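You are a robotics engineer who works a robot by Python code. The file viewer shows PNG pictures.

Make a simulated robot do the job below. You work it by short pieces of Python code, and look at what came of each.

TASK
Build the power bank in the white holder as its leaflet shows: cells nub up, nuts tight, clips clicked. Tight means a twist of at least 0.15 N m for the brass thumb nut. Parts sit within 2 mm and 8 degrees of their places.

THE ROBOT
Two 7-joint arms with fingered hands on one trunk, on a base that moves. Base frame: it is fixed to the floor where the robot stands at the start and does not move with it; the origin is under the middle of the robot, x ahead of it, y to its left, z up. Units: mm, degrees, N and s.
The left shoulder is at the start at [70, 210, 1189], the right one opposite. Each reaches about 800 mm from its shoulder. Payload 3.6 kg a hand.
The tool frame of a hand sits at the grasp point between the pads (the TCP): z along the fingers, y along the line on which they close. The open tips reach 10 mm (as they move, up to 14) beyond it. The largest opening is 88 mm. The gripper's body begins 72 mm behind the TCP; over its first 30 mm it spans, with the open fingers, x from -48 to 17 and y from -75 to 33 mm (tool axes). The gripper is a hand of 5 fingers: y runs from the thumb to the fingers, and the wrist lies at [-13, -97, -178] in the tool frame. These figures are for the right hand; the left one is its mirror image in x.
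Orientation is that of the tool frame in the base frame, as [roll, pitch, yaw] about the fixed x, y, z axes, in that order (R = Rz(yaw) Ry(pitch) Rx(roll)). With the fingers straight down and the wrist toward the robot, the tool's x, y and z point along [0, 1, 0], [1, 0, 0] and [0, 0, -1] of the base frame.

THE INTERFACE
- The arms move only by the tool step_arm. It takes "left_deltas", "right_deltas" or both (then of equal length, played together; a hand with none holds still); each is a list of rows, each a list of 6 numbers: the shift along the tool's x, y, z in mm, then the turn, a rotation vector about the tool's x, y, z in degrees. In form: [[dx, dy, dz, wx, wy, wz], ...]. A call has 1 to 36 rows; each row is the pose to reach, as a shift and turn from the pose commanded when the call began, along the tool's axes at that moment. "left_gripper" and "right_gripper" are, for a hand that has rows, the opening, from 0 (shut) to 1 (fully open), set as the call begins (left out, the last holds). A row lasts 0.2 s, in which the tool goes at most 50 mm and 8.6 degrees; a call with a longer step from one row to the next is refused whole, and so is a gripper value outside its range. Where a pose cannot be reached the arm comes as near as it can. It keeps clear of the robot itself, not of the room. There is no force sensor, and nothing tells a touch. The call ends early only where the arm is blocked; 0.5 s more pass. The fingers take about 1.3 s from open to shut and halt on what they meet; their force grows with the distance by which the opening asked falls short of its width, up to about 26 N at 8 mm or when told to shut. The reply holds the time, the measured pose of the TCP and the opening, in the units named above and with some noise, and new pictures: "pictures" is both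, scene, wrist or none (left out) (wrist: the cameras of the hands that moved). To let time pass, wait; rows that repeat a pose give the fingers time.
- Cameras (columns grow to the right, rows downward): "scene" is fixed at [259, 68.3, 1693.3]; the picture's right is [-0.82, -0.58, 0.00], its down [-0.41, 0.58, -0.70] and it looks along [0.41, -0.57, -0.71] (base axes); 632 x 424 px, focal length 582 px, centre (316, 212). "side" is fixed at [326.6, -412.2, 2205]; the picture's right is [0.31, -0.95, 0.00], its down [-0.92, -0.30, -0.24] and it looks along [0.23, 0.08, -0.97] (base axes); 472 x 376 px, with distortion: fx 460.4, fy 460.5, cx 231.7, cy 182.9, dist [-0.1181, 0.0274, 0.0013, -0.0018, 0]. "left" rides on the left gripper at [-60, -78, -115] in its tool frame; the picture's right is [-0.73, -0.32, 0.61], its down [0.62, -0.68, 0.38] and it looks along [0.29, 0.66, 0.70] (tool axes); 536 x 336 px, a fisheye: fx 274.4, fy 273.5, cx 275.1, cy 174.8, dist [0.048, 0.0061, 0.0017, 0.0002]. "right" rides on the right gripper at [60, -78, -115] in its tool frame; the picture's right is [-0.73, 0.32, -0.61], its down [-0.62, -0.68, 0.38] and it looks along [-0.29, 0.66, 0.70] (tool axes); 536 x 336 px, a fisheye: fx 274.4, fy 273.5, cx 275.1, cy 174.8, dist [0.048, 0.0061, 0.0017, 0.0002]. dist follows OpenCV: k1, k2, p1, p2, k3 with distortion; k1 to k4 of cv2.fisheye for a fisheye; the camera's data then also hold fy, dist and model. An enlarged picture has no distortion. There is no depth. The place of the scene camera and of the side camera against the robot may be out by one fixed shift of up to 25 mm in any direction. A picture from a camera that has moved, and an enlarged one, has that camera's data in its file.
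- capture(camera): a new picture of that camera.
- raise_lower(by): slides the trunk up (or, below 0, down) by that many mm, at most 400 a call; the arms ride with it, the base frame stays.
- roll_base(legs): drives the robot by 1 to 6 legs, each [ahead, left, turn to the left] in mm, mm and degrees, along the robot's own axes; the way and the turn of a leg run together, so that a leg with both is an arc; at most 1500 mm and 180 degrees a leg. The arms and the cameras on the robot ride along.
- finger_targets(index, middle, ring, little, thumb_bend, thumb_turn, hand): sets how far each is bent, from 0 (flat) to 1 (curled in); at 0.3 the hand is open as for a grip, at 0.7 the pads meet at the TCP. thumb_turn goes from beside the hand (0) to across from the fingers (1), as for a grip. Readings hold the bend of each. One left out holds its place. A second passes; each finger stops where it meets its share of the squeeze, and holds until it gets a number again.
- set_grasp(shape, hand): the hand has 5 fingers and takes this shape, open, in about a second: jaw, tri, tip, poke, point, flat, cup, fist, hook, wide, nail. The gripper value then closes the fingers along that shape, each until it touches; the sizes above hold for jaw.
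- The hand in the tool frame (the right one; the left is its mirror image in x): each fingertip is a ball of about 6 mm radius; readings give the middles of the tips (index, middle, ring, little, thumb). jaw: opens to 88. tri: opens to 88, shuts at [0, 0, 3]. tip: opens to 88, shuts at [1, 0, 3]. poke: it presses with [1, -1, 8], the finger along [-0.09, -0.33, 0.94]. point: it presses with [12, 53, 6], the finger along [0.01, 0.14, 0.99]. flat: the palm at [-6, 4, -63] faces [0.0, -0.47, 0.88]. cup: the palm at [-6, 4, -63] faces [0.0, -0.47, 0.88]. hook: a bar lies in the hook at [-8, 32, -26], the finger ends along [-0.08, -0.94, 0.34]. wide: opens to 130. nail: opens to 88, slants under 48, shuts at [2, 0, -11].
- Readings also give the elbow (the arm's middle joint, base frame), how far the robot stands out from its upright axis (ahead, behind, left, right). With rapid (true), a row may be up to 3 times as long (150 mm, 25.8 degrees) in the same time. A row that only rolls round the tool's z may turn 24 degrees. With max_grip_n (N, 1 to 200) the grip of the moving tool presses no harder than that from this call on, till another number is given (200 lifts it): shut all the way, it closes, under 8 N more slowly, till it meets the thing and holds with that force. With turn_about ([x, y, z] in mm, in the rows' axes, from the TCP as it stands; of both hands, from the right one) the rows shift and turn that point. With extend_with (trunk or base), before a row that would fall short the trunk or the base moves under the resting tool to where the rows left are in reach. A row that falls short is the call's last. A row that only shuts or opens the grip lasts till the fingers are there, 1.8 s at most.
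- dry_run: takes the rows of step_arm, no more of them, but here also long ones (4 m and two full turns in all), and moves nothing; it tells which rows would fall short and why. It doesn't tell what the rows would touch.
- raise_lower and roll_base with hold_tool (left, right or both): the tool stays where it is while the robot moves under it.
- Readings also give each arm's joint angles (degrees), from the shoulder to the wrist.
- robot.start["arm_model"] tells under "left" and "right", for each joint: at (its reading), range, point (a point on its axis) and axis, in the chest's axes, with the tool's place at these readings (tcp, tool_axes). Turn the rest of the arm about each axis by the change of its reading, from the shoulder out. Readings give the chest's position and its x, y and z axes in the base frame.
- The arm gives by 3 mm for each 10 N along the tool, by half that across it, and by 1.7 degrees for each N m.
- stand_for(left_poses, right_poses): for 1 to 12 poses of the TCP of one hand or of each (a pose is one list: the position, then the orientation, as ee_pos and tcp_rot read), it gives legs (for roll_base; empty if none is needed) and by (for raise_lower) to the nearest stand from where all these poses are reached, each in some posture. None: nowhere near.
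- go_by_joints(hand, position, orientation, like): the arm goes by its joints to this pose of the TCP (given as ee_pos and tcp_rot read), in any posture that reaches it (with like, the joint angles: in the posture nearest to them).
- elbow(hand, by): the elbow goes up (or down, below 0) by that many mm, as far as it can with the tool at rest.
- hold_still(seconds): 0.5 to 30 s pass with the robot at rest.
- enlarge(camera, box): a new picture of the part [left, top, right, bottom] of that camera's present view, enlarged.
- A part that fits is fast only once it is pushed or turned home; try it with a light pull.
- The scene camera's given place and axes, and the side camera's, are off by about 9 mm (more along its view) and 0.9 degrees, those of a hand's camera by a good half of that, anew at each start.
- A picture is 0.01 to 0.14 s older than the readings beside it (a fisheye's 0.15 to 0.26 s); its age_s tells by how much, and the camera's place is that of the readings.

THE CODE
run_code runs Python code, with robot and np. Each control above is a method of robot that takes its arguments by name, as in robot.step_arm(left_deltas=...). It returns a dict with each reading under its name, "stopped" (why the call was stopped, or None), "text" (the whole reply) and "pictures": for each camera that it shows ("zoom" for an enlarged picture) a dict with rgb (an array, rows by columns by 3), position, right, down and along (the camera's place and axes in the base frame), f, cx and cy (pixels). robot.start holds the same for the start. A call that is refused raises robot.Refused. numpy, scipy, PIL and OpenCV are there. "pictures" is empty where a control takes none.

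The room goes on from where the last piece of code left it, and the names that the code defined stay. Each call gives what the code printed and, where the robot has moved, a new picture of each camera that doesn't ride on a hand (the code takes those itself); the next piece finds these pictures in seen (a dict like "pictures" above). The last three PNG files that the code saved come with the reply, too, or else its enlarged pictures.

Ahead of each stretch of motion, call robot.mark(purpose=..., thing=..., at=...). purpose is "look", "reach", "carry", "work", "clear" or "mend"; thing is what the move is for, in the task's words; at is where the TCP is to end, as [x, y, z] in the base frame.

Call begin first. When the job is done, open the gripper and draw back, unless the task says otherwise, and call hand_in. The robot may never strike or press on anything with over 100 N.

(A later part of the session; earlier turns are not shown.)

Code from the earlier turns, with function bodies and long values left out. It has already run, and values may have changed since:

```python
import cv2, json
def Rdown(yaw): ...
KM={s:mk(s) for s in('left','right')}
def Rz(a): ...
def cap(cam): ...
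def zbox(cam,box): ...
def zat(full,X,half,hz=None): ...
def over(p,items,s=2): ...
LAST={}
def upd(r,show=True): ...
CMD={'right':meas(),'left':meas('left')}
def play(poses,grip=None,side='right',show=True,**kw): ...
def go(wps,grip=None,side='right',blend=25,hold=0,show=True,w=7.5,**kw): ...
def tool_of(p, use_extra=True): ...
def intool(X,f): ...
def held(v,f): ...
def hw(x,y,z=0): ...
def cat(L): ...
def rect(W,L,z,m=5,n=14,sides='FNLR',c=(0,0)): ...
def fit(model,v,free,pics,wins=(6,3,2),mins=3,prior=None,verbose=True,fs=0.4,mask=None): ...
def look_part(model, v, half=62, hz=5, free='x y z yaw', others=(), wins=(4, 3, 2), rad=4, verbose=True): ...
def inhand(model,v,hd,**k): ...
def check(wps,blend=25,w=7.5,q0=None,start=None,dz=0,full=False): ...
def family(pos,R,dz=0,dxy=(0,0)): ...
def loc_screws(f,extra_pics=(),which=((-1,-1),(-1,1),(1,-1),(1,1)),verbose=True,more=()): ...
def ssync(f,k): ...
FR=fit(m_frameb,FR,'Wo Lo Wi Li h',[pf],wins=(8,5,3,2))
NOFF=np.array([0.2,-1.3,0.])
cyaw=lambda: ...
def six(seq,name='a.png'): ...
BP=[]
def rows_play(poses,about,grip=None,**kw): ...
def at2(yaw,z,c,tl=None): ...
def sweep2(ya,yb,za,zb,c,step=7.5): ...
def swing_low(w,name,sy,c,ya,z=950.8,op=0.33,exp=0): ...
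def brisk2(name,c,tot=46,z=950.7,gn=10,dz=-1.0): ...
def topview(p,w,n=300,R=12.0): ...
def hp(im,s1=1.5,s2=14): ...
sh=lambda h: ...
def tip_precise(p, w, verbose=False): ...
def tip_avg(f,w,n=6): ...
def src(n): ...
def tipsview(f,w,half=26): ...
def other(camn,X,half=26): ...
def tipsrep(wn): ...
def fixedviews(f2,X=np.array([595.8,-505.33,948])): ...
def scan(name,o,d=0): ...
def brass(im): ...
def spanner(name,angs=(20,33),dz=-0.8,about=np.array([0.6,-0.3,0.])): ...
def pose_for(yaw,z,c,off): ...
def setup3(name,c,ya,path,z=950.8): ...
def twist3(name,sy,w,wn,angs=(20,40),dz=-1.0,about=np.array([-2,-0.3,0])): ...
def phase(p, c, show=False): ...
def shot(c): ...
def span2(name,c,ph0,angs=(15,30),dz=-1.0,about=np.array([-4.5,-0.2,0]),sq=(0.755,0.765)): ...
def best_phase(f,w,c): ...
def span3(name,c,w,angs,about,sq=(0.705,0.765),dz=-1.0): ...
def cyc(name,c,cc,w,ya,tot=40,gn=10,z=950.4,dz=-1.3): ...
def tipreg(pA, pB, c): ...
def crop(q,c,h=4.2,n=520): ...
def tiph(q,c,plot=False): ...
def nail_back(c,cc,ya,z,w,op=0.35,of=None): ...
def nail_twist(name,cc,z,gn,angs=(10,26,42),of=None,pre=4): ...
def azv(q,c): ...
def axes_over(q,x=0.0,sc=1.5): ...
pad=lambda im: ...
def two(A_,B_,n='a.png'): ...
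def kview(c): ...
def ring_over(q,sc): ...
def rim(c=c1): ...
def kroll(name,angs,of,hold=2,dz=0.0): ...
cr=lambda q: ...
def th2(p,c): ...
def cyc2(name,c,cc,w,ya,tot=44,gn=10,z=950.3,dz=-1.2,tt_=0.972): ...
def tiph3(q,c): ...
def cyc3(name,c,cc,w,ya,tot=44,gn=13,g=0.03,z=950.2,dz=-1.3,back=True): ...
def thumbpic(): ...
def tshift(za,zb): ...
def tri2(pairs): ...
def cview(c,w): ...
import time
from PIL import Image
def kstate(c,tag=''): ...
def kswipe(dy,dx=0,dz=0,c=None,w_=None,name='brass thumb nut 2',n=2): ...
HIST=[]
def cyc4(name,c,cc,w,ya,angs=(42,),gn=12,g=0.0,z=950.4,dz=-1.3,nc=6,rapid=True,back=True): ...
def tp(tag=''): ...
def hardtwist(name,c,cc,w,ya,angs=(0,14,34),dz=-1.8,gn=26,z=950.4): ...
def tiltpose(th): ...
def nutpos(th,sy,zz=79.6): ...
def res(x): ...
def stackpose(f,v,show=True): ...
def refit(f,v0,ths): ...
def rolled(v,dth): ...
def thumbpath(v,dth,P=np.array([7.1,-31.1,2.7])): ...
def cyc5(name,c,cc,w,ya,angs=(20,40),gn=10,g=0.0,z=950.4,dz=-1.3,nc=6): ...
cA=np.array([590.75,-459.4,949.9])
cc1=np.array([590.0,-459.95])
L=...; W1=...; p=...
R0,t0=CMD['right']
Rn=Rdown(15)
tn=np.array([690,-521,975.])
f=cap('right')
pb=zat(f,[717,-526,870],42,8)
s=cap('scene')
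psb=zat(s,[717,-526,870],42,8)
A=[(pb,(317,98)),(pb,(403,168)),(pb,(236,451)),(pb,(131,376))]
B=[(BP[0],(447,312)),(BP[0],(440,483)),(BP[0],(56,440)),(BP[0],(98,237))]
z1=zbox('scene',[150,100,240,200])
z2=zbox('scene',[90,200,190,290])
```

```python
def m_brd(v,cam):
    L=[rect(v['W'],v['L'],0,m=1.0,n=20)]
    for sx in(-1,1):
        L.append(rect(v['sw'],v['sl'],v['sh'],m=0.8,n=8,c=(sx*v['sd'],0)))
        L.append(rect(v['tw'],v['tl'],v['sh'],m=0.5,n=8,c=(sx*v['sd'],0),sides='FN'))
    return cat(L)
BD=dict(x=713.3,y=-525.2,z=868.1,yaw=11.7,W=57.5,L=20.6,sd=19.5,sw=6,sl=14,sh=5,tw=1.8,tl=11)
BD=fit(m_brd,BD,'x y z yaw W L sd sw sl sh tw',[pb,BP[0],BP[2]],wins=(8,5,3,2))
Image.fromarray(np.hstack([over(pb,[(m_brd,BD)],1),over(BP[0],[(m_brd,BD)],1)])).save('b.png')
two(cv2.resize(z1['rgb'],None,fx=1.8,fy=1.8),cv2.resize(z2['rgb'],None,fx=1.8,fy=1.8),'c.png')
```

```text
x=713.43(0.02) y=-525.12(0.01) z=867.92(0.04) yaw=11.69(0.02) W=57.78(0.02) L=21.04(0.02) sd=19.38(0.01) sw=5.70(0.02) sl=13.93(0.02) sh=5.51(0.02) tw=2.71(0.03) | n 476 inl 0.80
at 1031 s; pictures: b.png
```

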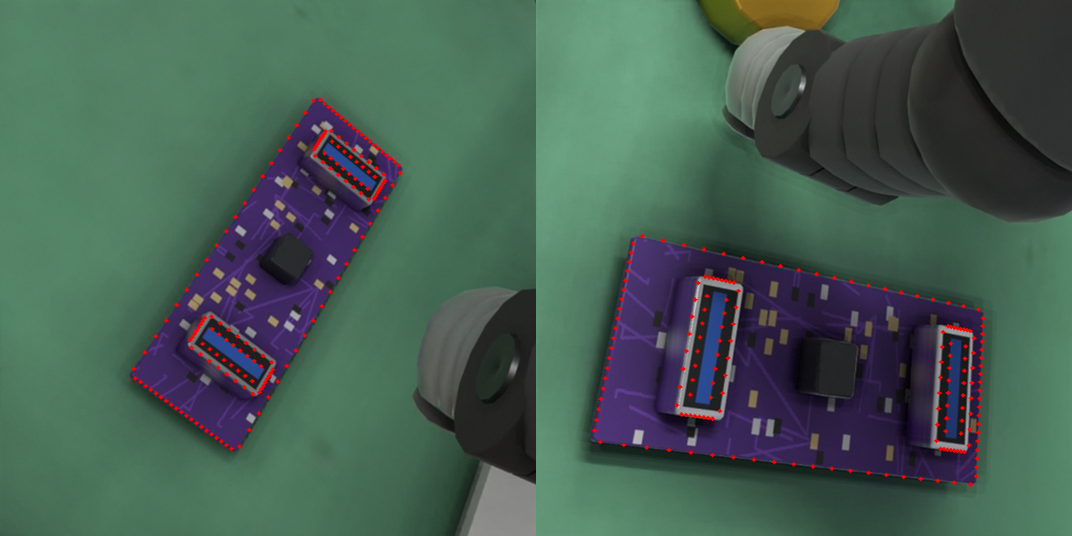

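```python
z1=zbox('scene',[172,105,212,150]);z3=zbox('scene',[195,128,240,178]);z2=zbox('scene',[90,200,190,290]);z4=zbox('scene',[150,150,215,225])
two(z1['rgb'],z3['rgb'],'a.png');two(z2['rgb'],z4['rgb'],'c.png')
Image.fromarray(zbox('right',[380,80,460,140])['rgb']).save('b.png')
```

```text
at 1031 s; pictures: a.png, c.png, b.png
```

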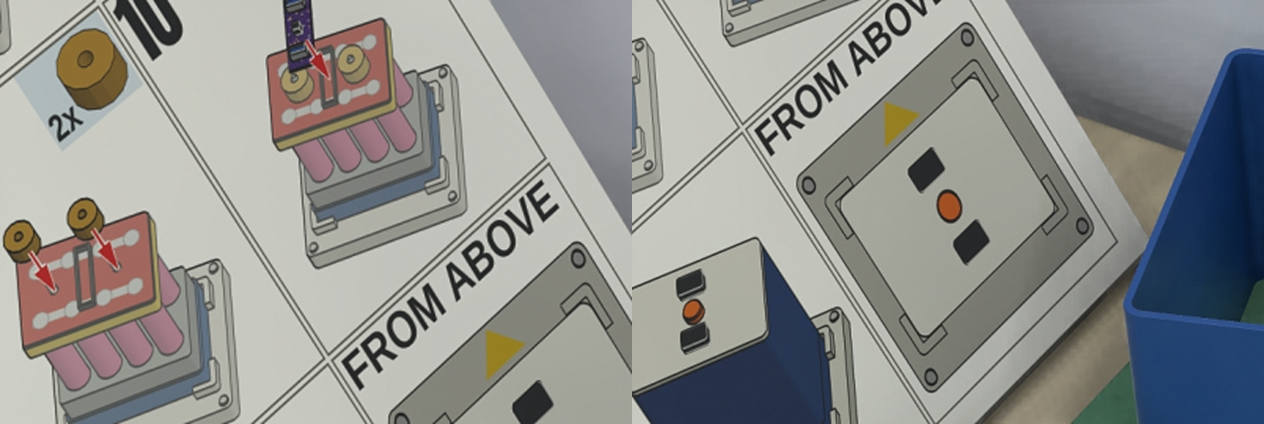

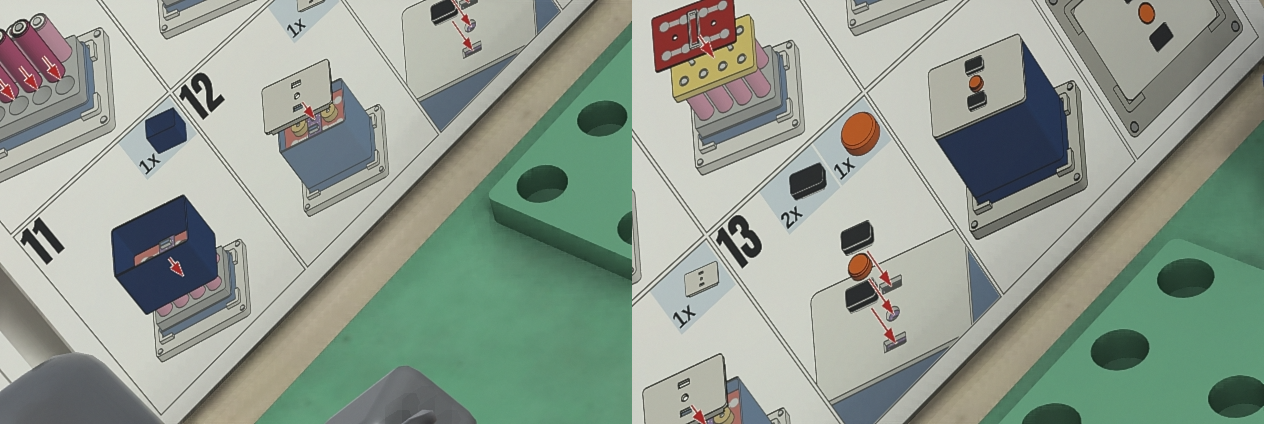

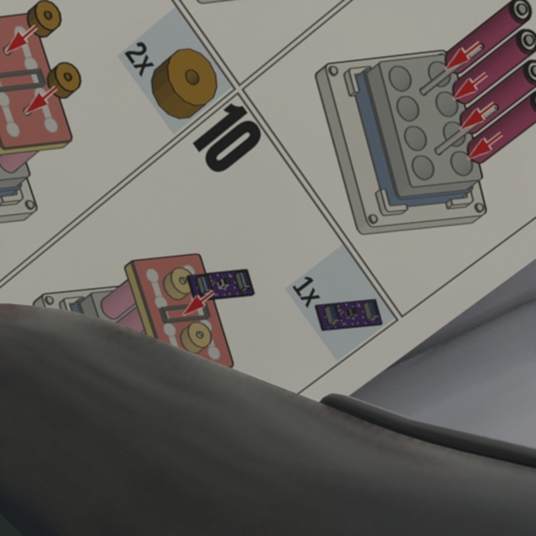

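```python
z1=zbox('scene',[182,95,206,119]);z2=zbox('right',[408,110,440,138])
big=lambda z,s:cv2.resize(z['rgb'],None,fx=s,fy=s,interpolation=cv2.INTER_CUBIC)
two(np.clip(big(z1,1.5).astype(float)*1.5,0,255).astype(np.uint8),np.clip(big(z2,1.5).astype(float)*1.6,0,255).astype(np.uint8));print(z1['rgb'].shape,z2['rgb'].shape)
```

```text
(424, 632, 3) (536, 536, 3)
at 1031 s; pictures: a.png
```

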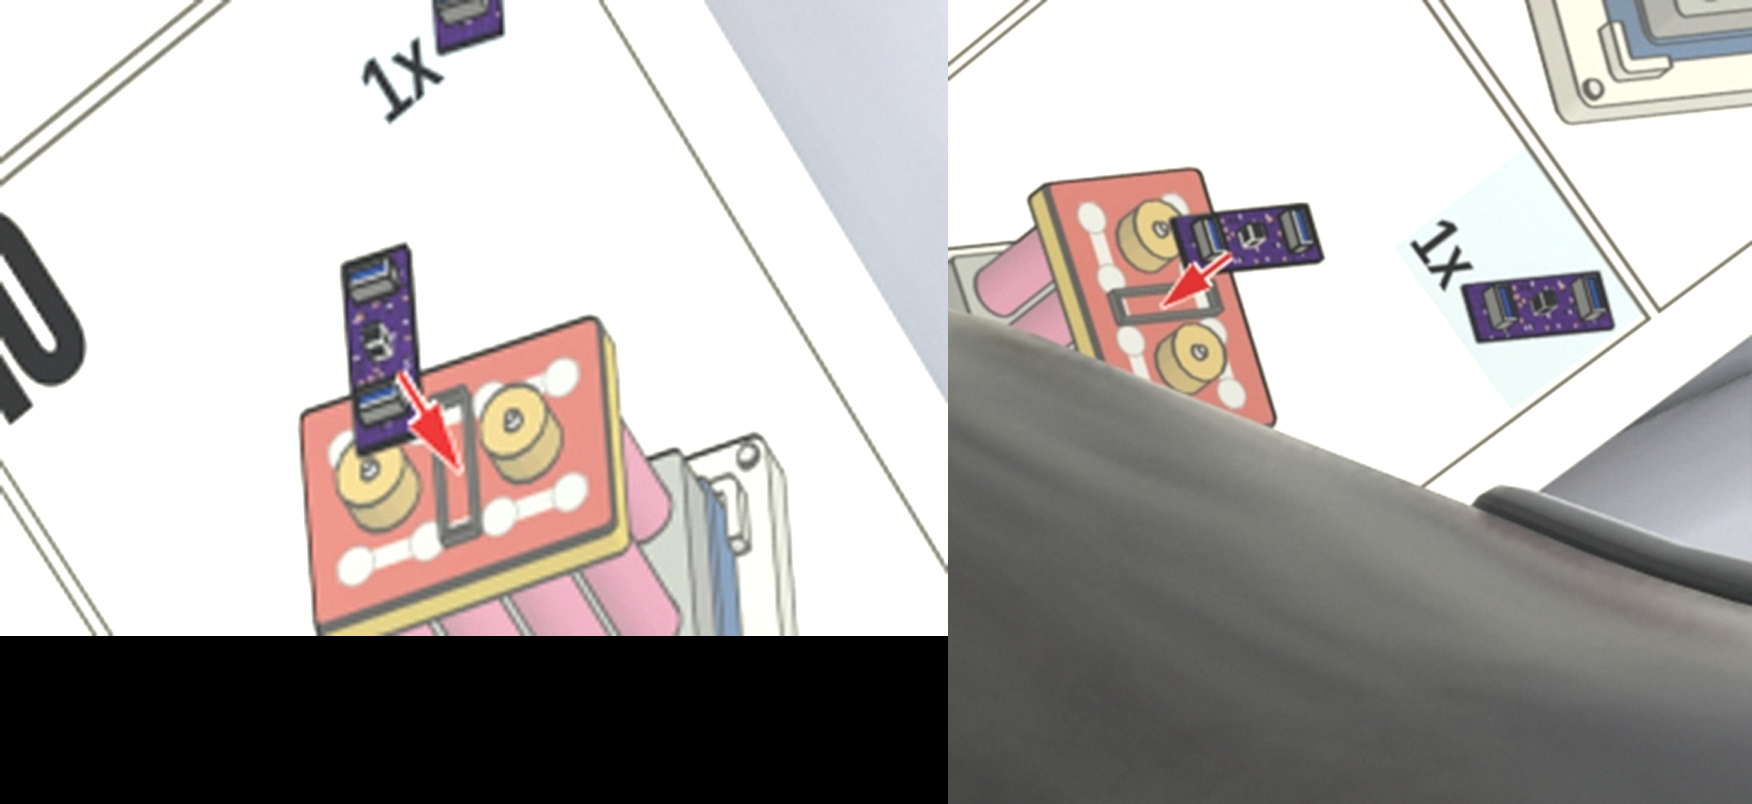

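```python
def m_brd2(v,cam):
    L=[rect(v['W'],v['L'],0,m=1.0,n=22)]
    for sx in(-1,1):
        L.append(rect(v['sw'],v['sl'],v['sh'],m=0.8,n=8,c=(sx*v['sd'],0)))
        L.append(rect(v['tw'],v['tl'],v['sh'],m=0.5,n=8,c=(sx*v['sd'],0),sides='FN'))
    return cat(L)
BD['tw']=1.9;BD=fit(m_brd,BD,'x y z yaw W L sd sw sl sh tw',[pb,BP[0],BP[2]],wins=(2.5,2))
R=Rdown(BD['yaw']);t=np.array([BD['x'],BD['y'],886.])-R@np.array([0,0.3,0])
robot.mark(purpose='reach',thing='purple board',at=[float(t[0]),float(t[1]),872.5])
wps=[(t+[-3,0,55],R,22),(t+[0,0,14],R,16),(t,R,8)];check(wps)
go(wps,grip=0.76,blend=10,hold=2,max_grip_n=8)
f,p=look_part(m_brd,BD,half=42,hz=6);print(intool([BD['x'],BD['y'],BD['z']],f).round(2),(tool_of(f)[1]-CMD['right'][1]).round(2));tp()
two(over(p,[(m_brd,BD)],1),cv2.resize(f['rgb'],(856,536)))
```

```text
x=713.43(0.02) y=-525.12(0.01) z=867.91(0.04) yaw=11.68(0.02) W=57.79(0.02) L=21.04(0.02) sd=19.38(0.01) sw=5.70(0.02) sl=13.93(0.02) sh=5.52(0.02) tw=1.16(0.03) | n 477 inl 0.80
rows 8 min|q6| 23 max step 3 margin 43 err 0.0 end q [ 69.  91. -99.  90.  92. -23.  -2.] elbow [ 367. -576. 1209.]
t 1033.3 stop None pos [713.2, -523.2, 885.6] rot [-179.9, 0.0, 101.7] open 67.0 q [67.4, 90.9, -97.1, 90.4, 90.2, -23.3, -0.4] elbow [363.3, -574.6, 1208.1] chest z 1222.4
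   off cmd [ 0.06  1.98 -0.4 ] [-0.02  0.1   0.02]
located n 151 inl 0.91 tool [ 713.98 -523.89  885.77] [-179.85    0.01  101.71] vs reading [ 0.78 -0.69  0.17]
[[-1.09 -0.74 17.87]] [ 0.84  1.29 -0.23]
 1033.3 open 67.0 [6.5, 38.6, 3.3] [-7.1, 38.6, 3.4] [0.2, -40.5, 3.4] [0.4, 0.4, 0.95, 0.96, 0.39, 0.99] dz -0.4
at 1033 s; pictures: scene, side, a.png
```

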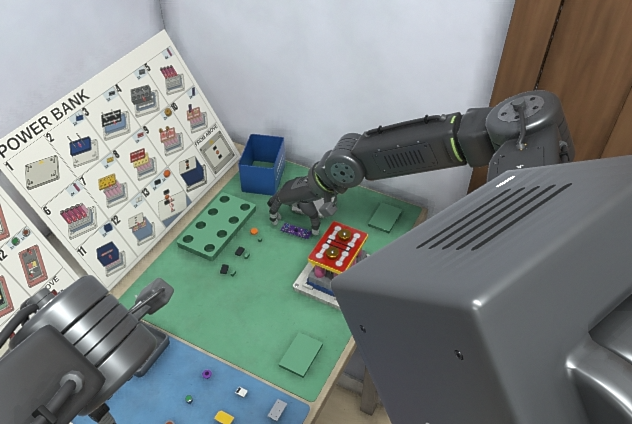

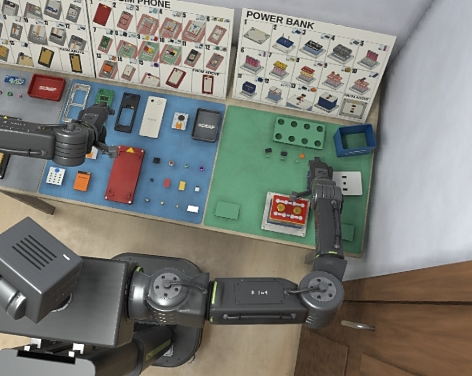

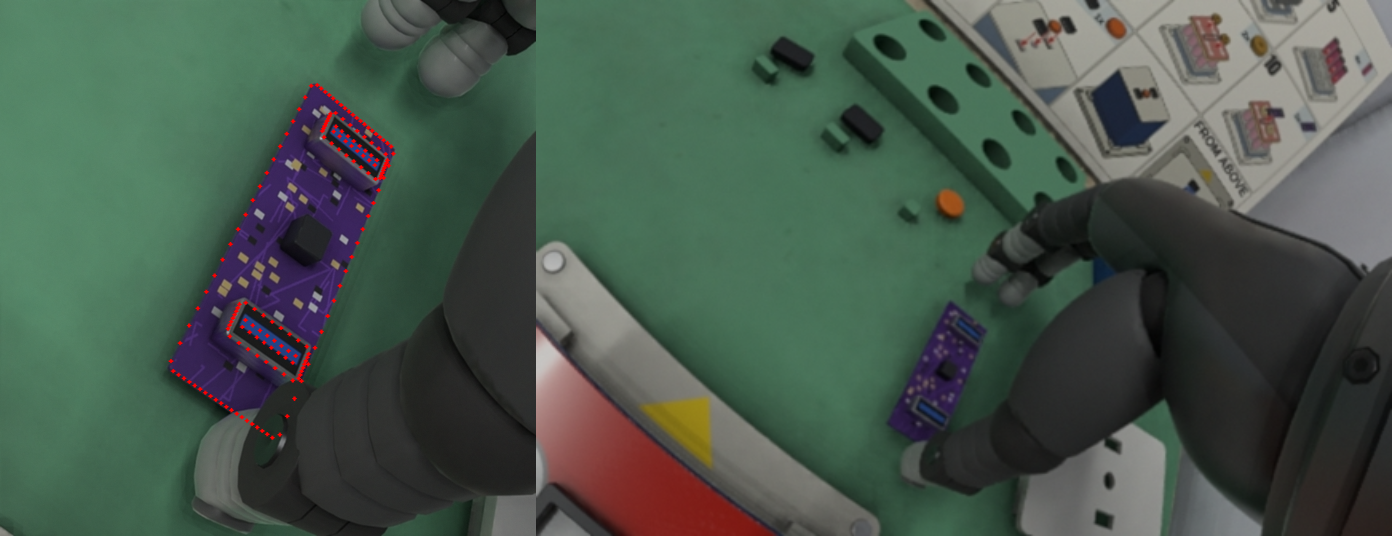

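```python
ssync(f,0.6)
R=Rdown(BD['yaw']);t=np.array([BD['x'],BD['y'],872.4])-R@np.array([-0.1,-0.4,0])
robot.mark(purpose='reach',thing='purple board',at=list(map(float,t)))
go([(t+[0,0,4],R,5),(t+[0,0,1.2],R,3)],hold=1,blend=0,show=False)
f,p=look_part(m_brd,BD,half=42,hz=6);print(intool([BD['x'],BD['y'],BD['z']],f).round(2));ssync(f,0.7)
play([(R,t+[0,0,0.8]),(R,t+[0,0,0.3]),(R,t),(R,t),(R,t)],grip=0.60,max_grip_n=8,show=False);tp()
f,p=look_part(m_brd,BD,half=42,hz=6);print(intool([BD['x'],BD['y'],BD['z']],f).round(2))
s=cap('scene');two(over(p,[(m_brd,BD)],1),zat(s,[713,-525,870],45,8)['rgb'])
```

```text
arm err [ 0.84  1.29 -0.23]
located n 155 inl 0.57 tool [ 714.32 -524.73  875.6 ] [179.81  -0.04 101.75] vs reading [0.42 0.17 0.3 ]
[[-0.2  -0.98  7.69]]
   arm err [0.52 0.21 2.  ]
 1036.1 open 53.1 [7.4, 32.1, 3.1] [-6.8, 32.0, 2.5] [-0.1, -33.4, 3.0] [0.46, 0.46, 1.0, 1.0, 0.46, 0.99] dz 2.3
located n 138 inl 0.51 tool [ 714.98 -524.26  874.83] [179.69  -0.04 101.59] vs reading [1.18 0.54 0.13]
[[-0.54 -1.73  6.91]]
at 1036 s; pictures: scene, side, a.png
```

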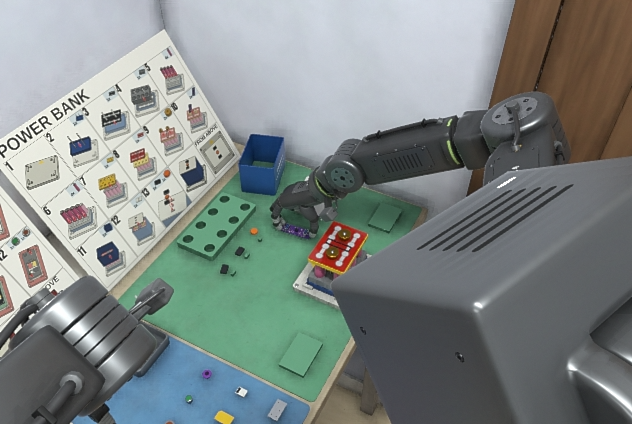

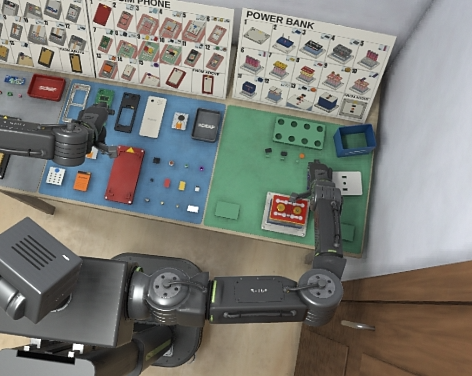

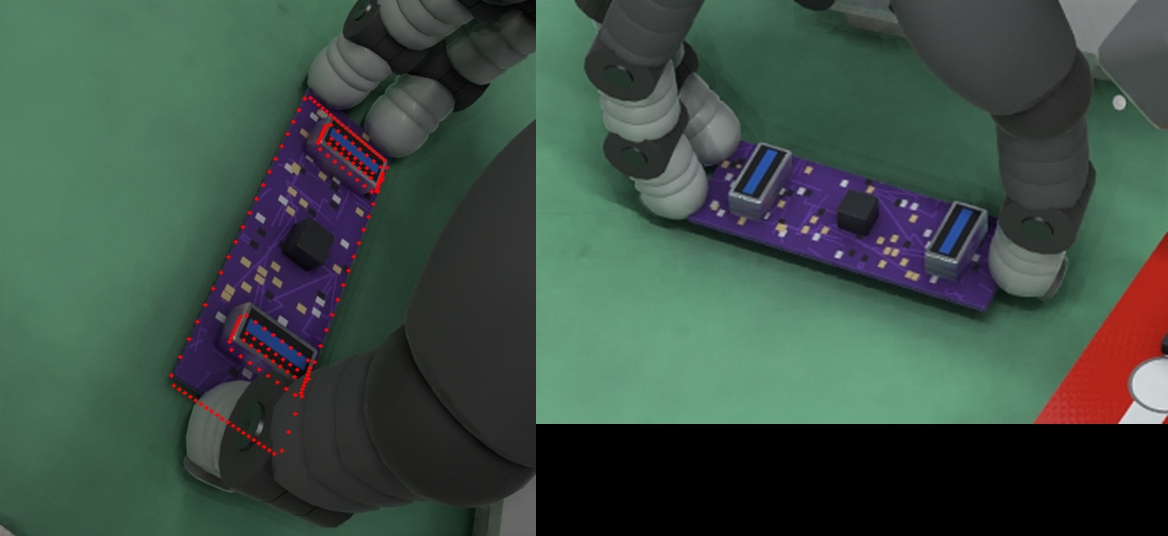

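```python
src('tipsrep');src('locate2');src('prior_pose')
f=cap('right');loc_screws(f);p=zat(f,[BD['x'],BD['y'],BD['z']],42,6);p['extra']=f['extra'];ps_=zat(s,[713,-525,870],45,8)
v=fit(m_brd,BD,'x y z yaw rx ry',[p,ps_],wins=(10,6,4,3,2));v1=fit(m_brd,v,'x y z yaw rx ry',[p],wins=(4,3,2))
print(held(v1,f)[1].round(2));two(over(p,[(m_brd,v1)],1),over(ps_,[(m_brd,v)],1));Image.fromarray(cv2.resize(f['rgb'],(1072,672))).save('b.png');print(LAST['right_ee_pos'],LAST['right_joint angles'])
```

```text
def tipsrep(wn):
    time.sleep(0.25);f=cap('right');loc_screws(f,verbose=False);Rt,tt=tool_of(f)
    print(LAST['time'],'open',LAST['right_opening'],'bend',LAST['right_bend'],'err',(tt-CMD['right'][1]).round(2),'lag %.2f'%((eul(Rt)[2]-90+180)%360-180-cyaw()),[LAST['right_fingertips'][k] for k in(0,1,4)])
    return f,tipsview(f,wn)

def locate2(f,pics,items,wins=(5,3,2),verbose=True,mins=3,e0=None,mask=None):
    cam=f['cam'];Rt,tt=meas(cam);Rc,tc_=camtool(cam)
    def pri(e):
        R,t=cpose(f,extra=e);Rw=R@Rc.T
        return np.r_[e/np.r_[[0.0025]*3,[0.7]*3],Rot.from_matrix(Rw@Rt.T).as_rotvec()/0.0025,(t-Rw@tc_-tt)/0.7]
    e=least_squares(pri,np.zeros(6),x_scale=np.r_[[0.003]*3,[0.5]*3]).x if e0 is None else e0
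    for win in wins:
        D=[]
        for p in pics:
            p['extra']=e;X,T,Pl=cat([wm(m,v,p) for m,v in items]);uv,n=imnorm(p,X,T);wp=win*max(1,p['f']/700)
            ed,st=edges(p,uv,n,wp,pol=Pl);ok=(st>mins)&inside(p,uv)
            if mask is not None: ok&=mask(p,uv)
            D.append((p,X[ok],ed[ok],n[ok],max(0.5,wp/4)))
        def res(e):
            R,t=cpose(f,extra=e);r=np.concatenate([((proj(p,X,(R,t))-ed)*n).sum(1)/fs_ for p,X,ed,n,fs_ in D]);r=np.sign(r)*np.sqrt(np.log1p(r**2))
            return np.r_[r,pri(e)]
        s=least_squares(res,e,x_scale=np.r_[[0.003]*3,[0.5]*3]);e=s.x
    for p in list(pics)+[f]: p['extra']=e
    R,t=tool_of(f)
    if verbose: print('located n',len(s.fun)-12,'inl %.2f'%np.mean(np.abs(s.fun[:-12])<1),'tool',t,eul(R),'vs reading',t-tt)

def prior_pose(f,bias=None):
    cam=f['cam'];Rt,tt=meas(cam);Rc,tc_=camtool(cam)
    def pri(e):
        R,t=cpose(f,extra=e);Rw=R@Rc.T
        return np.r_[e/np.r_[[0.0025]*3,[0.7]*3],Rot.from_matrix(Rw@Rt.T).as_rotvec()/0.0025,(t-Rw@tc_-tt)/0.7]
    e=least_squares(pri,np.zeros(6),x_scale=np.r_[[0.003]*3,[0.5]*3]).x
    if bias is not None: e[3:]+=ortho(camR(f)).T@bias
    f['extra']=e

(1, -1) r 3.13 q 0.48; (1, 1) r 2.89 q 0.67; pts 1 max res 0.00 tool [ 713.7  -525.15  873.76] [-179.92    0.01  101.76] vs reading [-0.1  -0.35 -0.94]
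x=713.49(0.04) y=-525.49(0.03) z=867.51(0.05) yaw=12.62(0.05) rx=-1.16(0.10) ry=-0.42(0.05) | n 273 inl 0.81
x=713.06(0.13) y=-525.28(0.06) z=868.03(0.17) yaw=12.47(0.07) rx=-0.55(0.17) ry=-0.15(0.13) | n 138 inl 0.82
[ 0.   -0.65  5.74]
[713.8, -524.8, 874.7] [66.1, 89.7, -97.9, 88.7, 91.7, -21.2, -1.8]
at 1036 s; pictures: a.png, b.png
```

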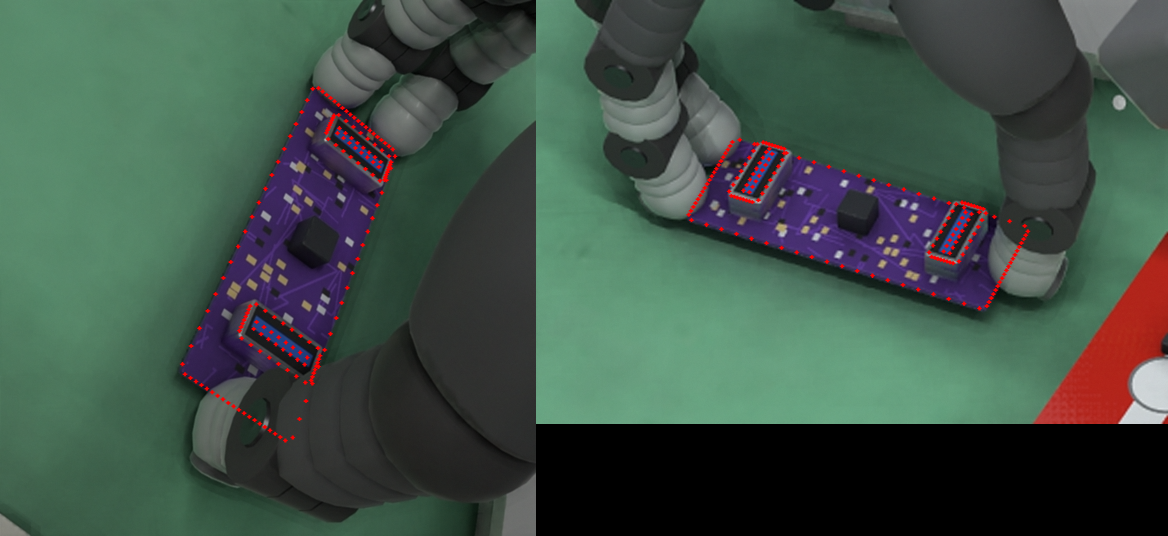

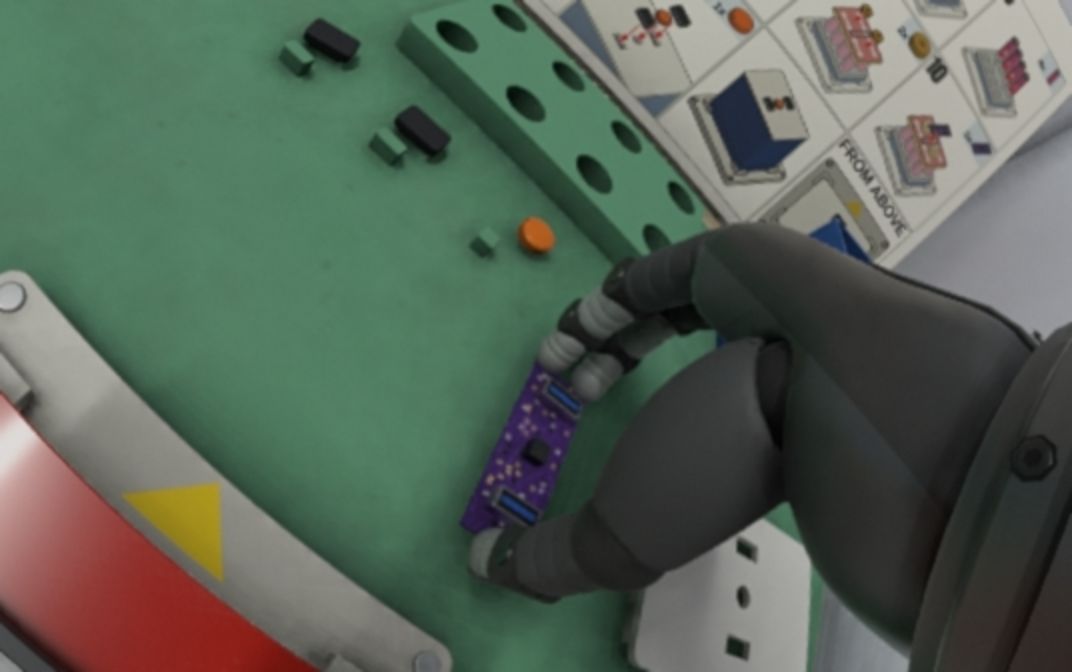

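```python
R0,t0=CMD['right']
play([(R0,t0+[0,0,-0.9]),(R0,t0+[0,0,-1.6]),(R0,t0+[0,0,-1.6])],grip=0.563,max_grip_n=8,show=False);tp()
f=cap('right');loc_screws(f,verbose=False);p=zat(f,[BD['x'],BD['y'],BD['z']],42,6);p['extra']=f['extra'];v1=fit(m_brd,v1,'x y z yaw rx ry',[p],wins=(6,4,3,2));HB=held(v1,f);print(HB[1].round(2))
R0,t0=CMD['right'];robot.mark(purpose='carry',thing='purple board',at=list(map(float,t0+[0,0,25])))
play([(R0,t0+[0,0,h]) for h in(2,6,12,19,25,25)],show=False);tp()
f,p2,v2,HB2=inhand(m_brd,BD,HB,half=42,hz=6,rad=2)
two(over(p,[(m_brd,v1)],1),over(p2,[(m_brd,v2)],1))
```

```text
1036.8 open 53.1 [7.4, 32.1, 3.1] [-6.8, 32.0, 2.5] [-0.1, -33.4, 3.0] [0.46, 0.47, 0.99, 1.0, 0.46, 0.99] dz 1.9
x=713.25(0.14) y=-525.63(0.07) z=867.41(0.18) yaw=11.08(0.07) rx=-0.89(0.18) ry=1.29(0.13) | n 132 inl 0.80
[ 0.19 -0.24  5.25]
 1038.6 open 44.8 [6.5, 29.6, 3.9] [-8.0, 29.1, 4.6] [-0.3, -28.7, 2.8] [0.49, 0.49, 0.98, 0.99, 0.5, 1.0] dz -1.8
x=713.06(0.25) y=-523.68(0.11) z=889.37(0.32) yaw=10.29(0.13) rx=4.29(0.32) ry=2.82(0.18) | n 56 inl 0.54
in hand [1.77 0.28 4.73] [1.35 5.15 1.02] [[6.5, 29.6, 3.9], [-8.0, 29.1, 4.6], [-21.0, -5.5, -49.9], [-31.0, -5.9, -54.5], [-0.3, -28.7, 2.8]]
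at 1039 s; pictures: scene, side, a.png
```

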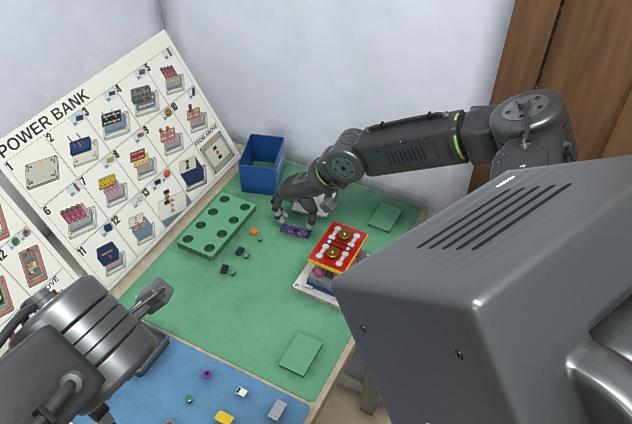

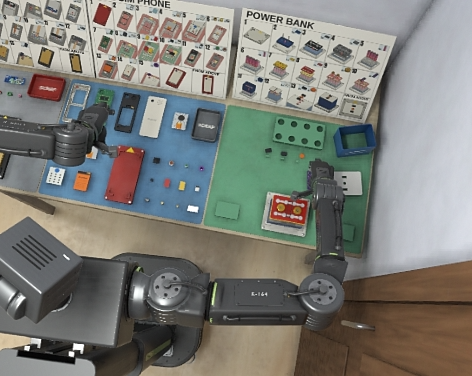

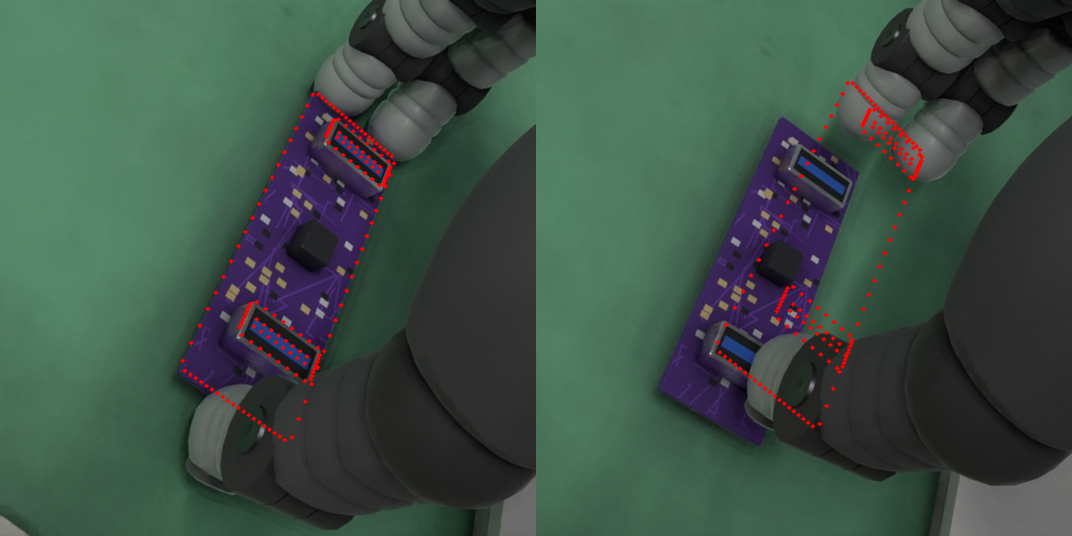

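```python
f=cap('right');loc_screws(f);p=zat(f,[BD['x'],BD['y'],BD['z']],42,6);p['extra']=f['extra'];s=cap('scene');ps_=zat(s,[713,-525,870],45,8)
v=fit(m_brd,BD,'x y yaw',[p],wins=(12,8,5,3,2));v_=fit(m_brd,v,'x y z yaw rx ry',[p,ps_],wins=(4,3,2));print((tool_of(f)[1]-CMD['right'][1]).round(2))
two(over(p,[(m_brd,v)],1),over(ps_,[(m_brd,v)],1))
```

```text
(1, -1) r 2.93 q 0.29; (1, 1) r 2.88 q 0.67; pts 1 max res 0.00 tool [ 713.69 -525.43  894.15] [-179.87   -0.04  101.74] vs reading [-0.31  0.47  0.15]
x=714.29(0.01) y=-524.52(0.01) yaw=15.37(0.04) | n 146 inl 0.88
x=715.06(0.03) y=-524.83(0.03) z=866.81(0.05) yaw=15.64(0.05) rx=-0.38(0.12) ry=-0.67(0.06) | n 292 inl 0.71
[-0.11 -0.49 -1.65]
at 1039 s; pictures: a.png
```

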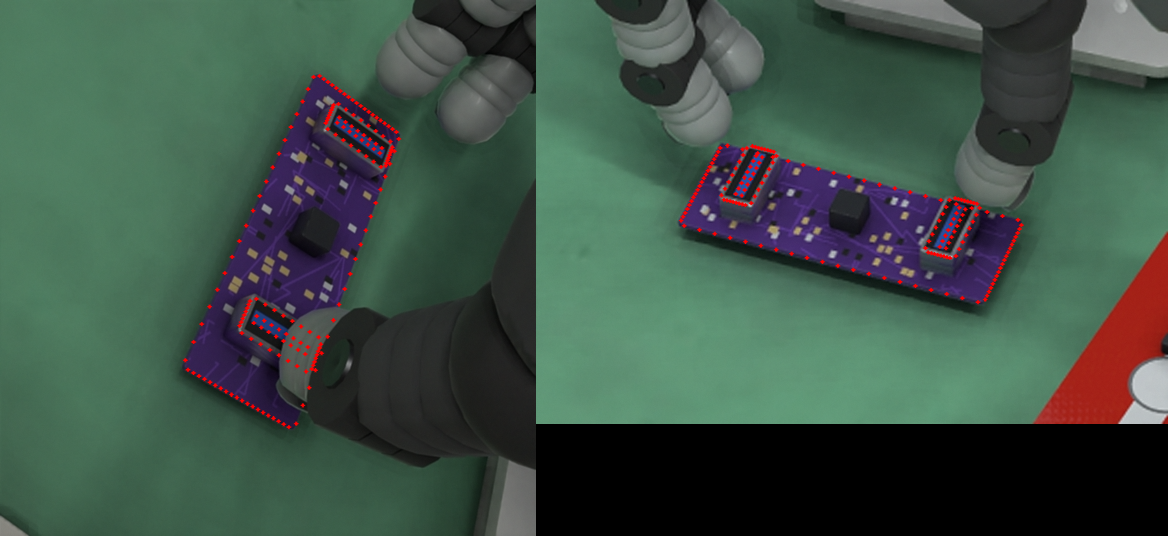

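```python
BD=dict(v);ssync(f,0.3)
def lookb(v,free='x y yaw',verbose=False):
    time.sleep(0.25);f=cap('right');loc_screws(f,verbose=False);p=zat(f,[v['x'],v['y'],v['z']],42,6);p['extra']=f['extra'];u=fit(m_brd,v,'x y z yaw rx ry',[p],wins=(10,6,4,3,2));h=held(u,f)
    print('board in tool',h[1].round(2),'yaw diff %.1f'%(u['yaw']-cyaw()),'arm err',(tool_of(f)[1]-CMD['right'][1]).round(2));return f,p,u,h
R=Rdown(BD['yaw']);t=np.array([BD['x'],BD['y'],873.2])-R@np.array([-0.1,-0.4,0])
robot.mark(purpose='mend',thing='purple board',at=list(map(float,t)))
play([(R,t+[0,0,h]) for h in(20,17,12,7,3,1.2,1.2,1.2)],grip=0.76,show=False);tp()
f,p,u,h=lookb(BD);two(over(p,[(m_brd,u)],1),zat(cap('scene'),[713,-525,870],45,8)['rgb'])
```

```text
arm err [-0.11 -0.49 -1.65]
 1040.3 open 68.0 [6.5, 38.7, 4.3] [-6.9, 40.2, 3.7] [-0.1, -39.6, 3.5] [0.4, 0.39, 0.95, 0.96, 0.39, 0.99] dz 0.2
x=714.29(0.11) y=-524.87(0.05) z=868.40(0.14) yaw=15.34(0.06) rx=-0.25(0.15) ry=-0.14(0.10) | n 148 inl 0.86
board in tool [-0.06 -0.74  5.17] yaw diff -0.0 arm err [ 0.36 -0.29 -0.84]
at 1040 s; pictures: scene, side, a.png
```

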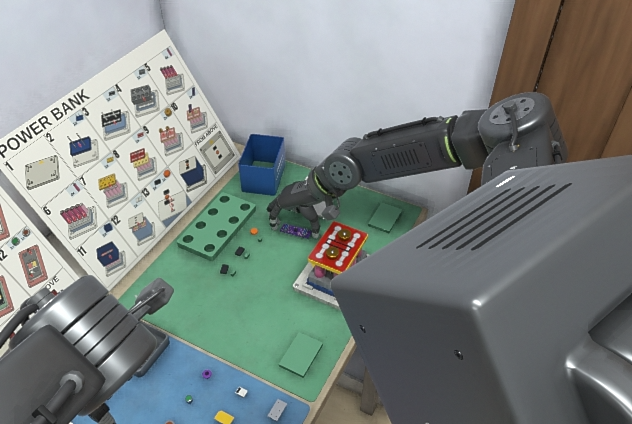

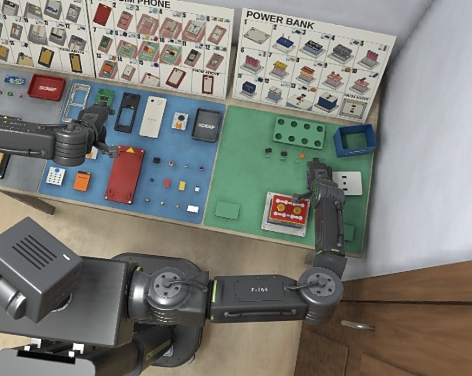

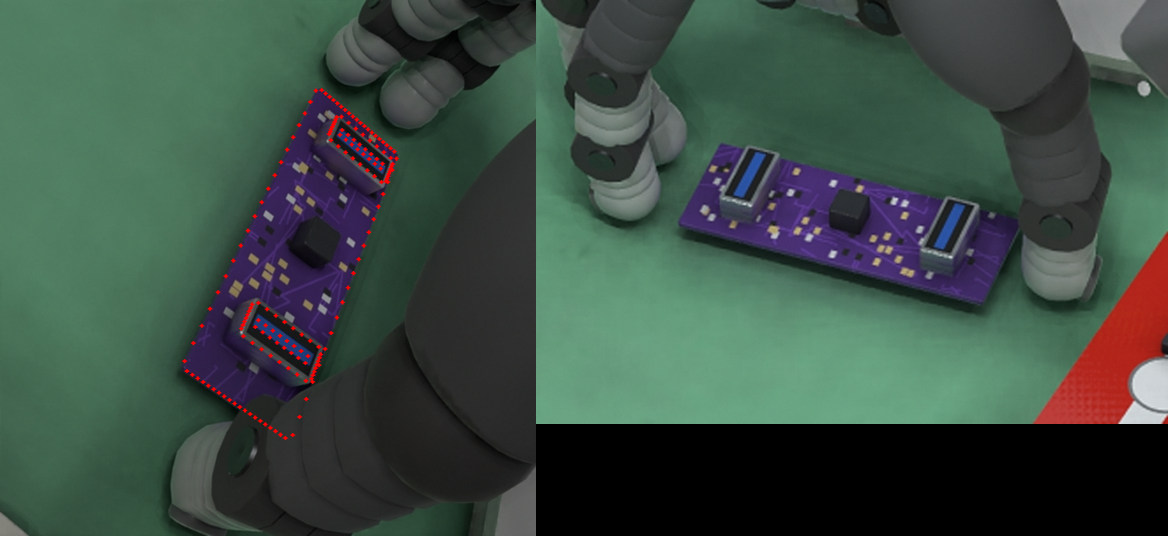

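```python
R0,t0=CMD['right']
play([(R0,t0+[0,0,-0.3]),(R0,t0+[0,0,-0.6]),(R0,t0+[0,0,-0.6]),(R0,t0+[0,0,-0.6])],grip=0.605,max_grip_n=8,show=False);tp()
f,p,u,HB=lookb(BD)
R0,t0=CMD['right'];robot.mark(purpose='carry',thing='purple board',at=list(map(float,t0+[0,0,7])))
play([(R0,t0+[0,0,h]) for h in(1.5,4,7,7)],show=False);tp()
f,p2,u2,HB2=lookb(dict(u,z=u['z']+4))
two(over(p,[(m_brd,u)],1),over(p2,[(m_brd,u2)],1))
```

```text
1042.5 open 53.9 [7.6, 33.2, 2.9] [-7.0, 31.4, 2.9] [-0.5, -32.9, 3.1] [0.45, 0.46, 0.97, 0.98, 0.45, 0.99] dz 0.6
x=715.71(0.15) y=-524.54(0.06) z=866.27(0.19) yaw=16.57(0.08) rx=3.78(0.18) ry=-1.04(0.14) | n 127 inl 0.72
board in tool [-0.11  0.65  7.32] yaw diff 1.2 arm err [ 0.42 -0.28 -0.21]
 1043.8 open 53.1 [7.2, 32.7, 2.4] [-7.0, 31.4, 2.9] [-0.5, -32.9, 3.1] [0.46, 0.46, 0.95, 0.97, 0.46, 0.99] dz -0.2
x=718.68(0.16) y=-524.98(0.07) z=865.61(0.21) yaw=16.54(0.09) rx=3.03(0.19) ry=-4.73(0.17) | n 117 inl 0.56
board in tool [-1.77  4.37 14.01] yaw diff 1.2 arm err [-0.59 -0.08 -1.16]
at 1044 s; pictures: scene, side, a.png
```

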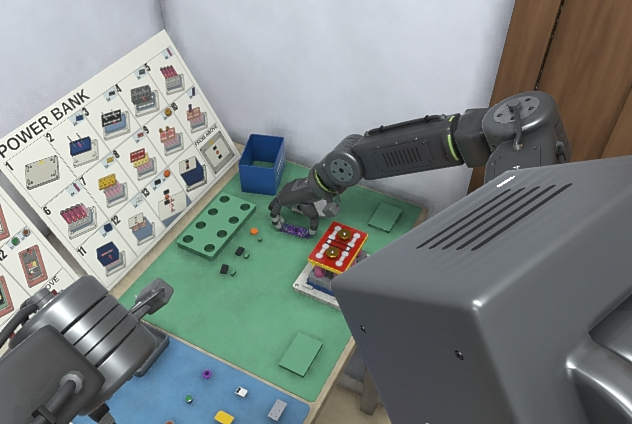

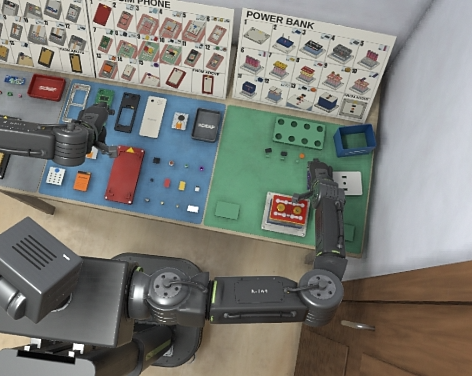

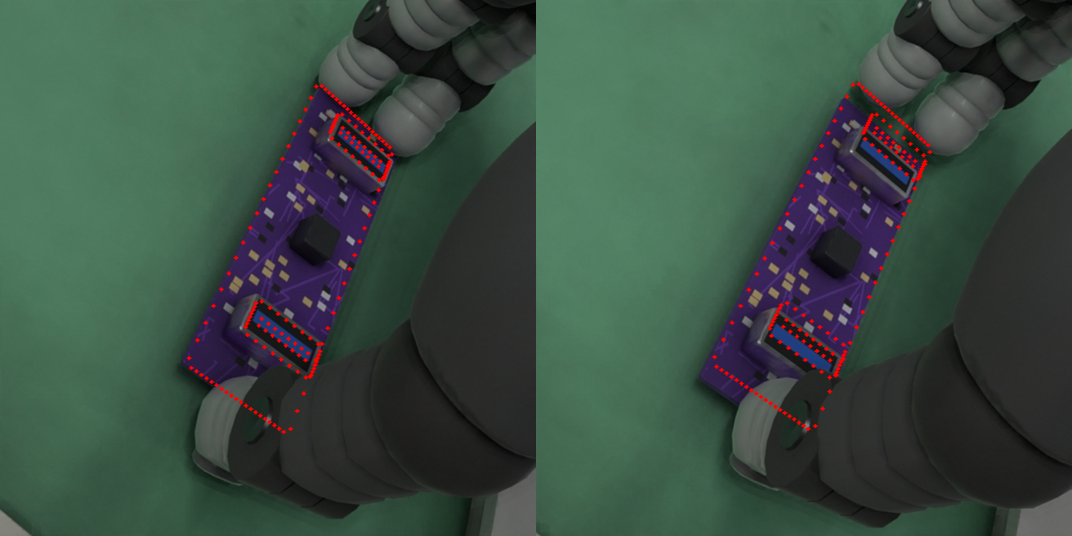

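```python
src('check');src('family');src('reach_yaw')
R0,t0=CMD['right'];Rn=Rdown(104);ex_b=np.array([np.cos(np.radians(15.5)),np.sin(np.radians(15.5)),0]);S_=np.array([714.5,-524.5,0])+19.4*ex_b
tn=np.r_[S_[:2],900.]
wps=[(t0+[0,0,16],R0,8),(tn+[0,0,4],Rn,10),(tn,Rn,10)]
check(wps);check(wps+[(np.r_[S_[:2],864],Rn,10),(np.r_[S_[:2],975],Rn,20),(np.r_[hw(19.4,0)[:2],975],Rdown(97),20),(np.r_[hw(19.4,0)[:2],943],Rdown(97),20)])
```

```text
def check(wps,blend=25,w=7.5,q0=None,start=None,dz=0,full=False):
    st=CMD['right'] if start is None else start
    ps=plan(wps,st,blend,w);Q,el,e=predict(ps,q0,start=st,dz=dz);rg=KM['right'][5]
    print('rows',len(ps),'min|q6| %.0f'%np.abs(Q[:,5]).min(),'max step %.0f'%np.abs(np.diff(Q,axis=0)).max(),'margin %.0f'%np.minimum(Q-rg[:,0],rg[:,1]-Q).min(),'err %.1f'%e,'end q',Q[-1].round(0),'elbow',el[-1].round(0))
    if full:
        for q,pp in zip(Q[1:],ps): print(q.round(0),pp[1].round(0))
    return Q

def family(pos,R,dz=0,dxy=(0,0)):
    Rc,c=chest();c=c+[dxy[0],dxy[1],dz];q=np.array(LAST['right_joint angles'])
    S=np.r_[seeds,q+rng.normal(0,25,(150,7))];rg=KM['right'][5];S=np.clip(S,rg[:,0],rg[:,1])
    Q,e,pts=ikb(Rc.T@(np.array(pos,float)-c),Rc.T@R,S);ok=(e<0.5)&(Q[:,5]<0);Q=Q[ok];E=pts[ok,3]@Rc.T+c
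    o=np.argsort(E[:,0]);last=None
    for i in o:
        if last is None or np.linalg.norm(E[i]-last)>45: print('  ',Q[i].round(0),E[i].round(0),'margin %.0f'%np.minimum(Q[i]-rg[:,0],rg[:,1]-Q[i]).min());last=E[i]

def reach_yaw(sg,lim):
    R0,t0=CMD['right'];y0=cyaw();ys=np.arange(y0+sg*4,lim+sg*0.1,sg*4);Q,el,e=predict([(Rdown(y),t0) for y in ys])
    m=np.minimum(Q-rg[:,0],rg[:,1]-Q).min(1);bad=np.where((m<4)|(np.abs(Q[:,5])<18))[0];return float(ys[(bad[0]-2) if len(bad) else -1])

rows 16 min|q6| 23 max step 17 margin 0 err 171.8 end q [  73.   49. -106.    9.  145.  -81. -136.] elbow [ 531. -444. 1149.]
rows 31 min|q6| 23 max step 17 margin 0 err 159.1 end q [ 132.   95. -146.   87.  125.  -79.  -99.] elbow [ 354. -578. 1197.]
at 1044 s; pictures: none, as the robot has not moved
```

```python
print(KM['right'][5].round(0).tolist(),LAST['right_joint angles'],LAST['right_elbow'])
for nm,pos,yaw in[('pick',np.r_[S_[:2],864],105),('place',np.r_[hw(19.4,0)[:2],943],97)]:
    print(nm);family(pos,Rdown(yaw))
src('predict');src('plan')
```

```text
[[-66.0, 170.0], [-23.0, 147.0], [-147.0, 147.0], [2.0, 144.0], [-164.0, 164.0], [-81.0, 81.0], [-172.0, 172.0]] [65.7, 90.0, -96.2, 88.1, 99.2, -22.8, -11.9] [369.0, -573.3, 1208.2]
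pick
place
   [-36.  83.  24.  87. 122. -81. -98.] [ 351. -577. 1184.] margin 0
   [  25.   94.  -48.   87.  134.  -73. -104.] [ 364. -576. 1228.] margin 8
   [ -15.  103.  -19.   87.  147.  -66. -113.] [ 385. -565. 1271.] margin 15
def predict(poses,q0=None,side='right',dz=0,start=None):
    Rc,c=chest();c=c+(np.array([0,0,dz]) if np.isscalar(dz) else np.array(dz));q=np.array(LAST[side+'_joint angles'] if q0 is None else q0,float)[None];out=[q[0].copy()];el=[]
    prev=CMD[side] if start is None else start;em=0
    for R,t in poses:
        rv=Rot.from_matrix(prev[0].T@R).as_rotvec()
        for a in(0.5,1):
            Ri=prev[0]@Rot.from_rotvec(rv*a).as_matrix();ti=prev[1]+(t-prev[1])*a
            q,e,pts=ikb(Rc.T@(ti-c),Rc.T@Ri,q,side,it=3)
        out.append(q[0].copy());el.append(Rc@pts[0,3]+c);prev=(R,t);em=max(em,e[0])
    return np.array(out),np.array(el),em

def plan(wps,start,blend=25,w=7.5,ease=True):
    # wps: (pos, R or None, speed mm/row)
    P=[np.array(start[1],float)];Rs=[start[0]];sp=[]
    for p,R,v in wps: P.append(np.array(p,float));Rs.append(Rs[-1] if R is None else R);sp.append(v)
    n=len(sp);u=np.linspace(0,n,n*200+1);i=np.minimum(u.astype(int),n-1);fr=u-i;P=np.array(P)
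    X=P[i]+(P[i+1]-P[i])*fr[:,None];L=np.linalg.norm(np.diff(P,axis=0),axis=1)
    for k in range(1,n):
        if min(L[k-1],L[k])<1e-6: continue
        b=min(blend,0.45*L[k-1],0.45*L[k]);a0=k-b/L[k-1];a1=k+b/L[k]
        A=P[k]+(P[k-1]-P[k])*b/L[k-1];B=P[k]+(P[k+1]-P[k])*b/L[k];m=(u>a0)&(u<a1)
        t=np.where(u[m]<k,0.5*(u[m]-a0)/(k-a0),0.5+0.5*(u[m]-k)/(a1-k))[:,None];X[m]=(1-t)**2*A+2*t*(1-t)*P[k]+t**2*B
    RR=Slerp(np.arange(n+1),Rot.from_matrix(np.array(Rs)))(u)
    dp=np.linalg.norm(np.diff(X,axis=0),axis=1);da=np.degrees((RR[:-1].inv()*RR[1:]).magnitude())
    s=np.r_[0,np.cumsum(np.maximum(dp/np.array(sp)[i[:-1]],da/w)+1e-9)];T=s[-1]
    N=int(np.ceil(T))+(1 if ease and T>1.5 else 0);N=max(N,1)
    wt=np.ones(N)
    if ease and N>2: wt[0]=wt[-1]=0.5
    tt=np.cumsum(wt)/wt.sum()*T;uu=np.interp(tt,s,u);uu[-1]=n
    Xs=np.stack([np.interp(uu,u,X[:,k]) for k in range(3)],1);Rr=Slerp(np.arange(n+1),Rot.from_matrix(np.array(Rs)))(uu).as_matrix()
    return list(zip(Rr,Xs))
at 1044 s; pictures: none, as the robot has not moved
```

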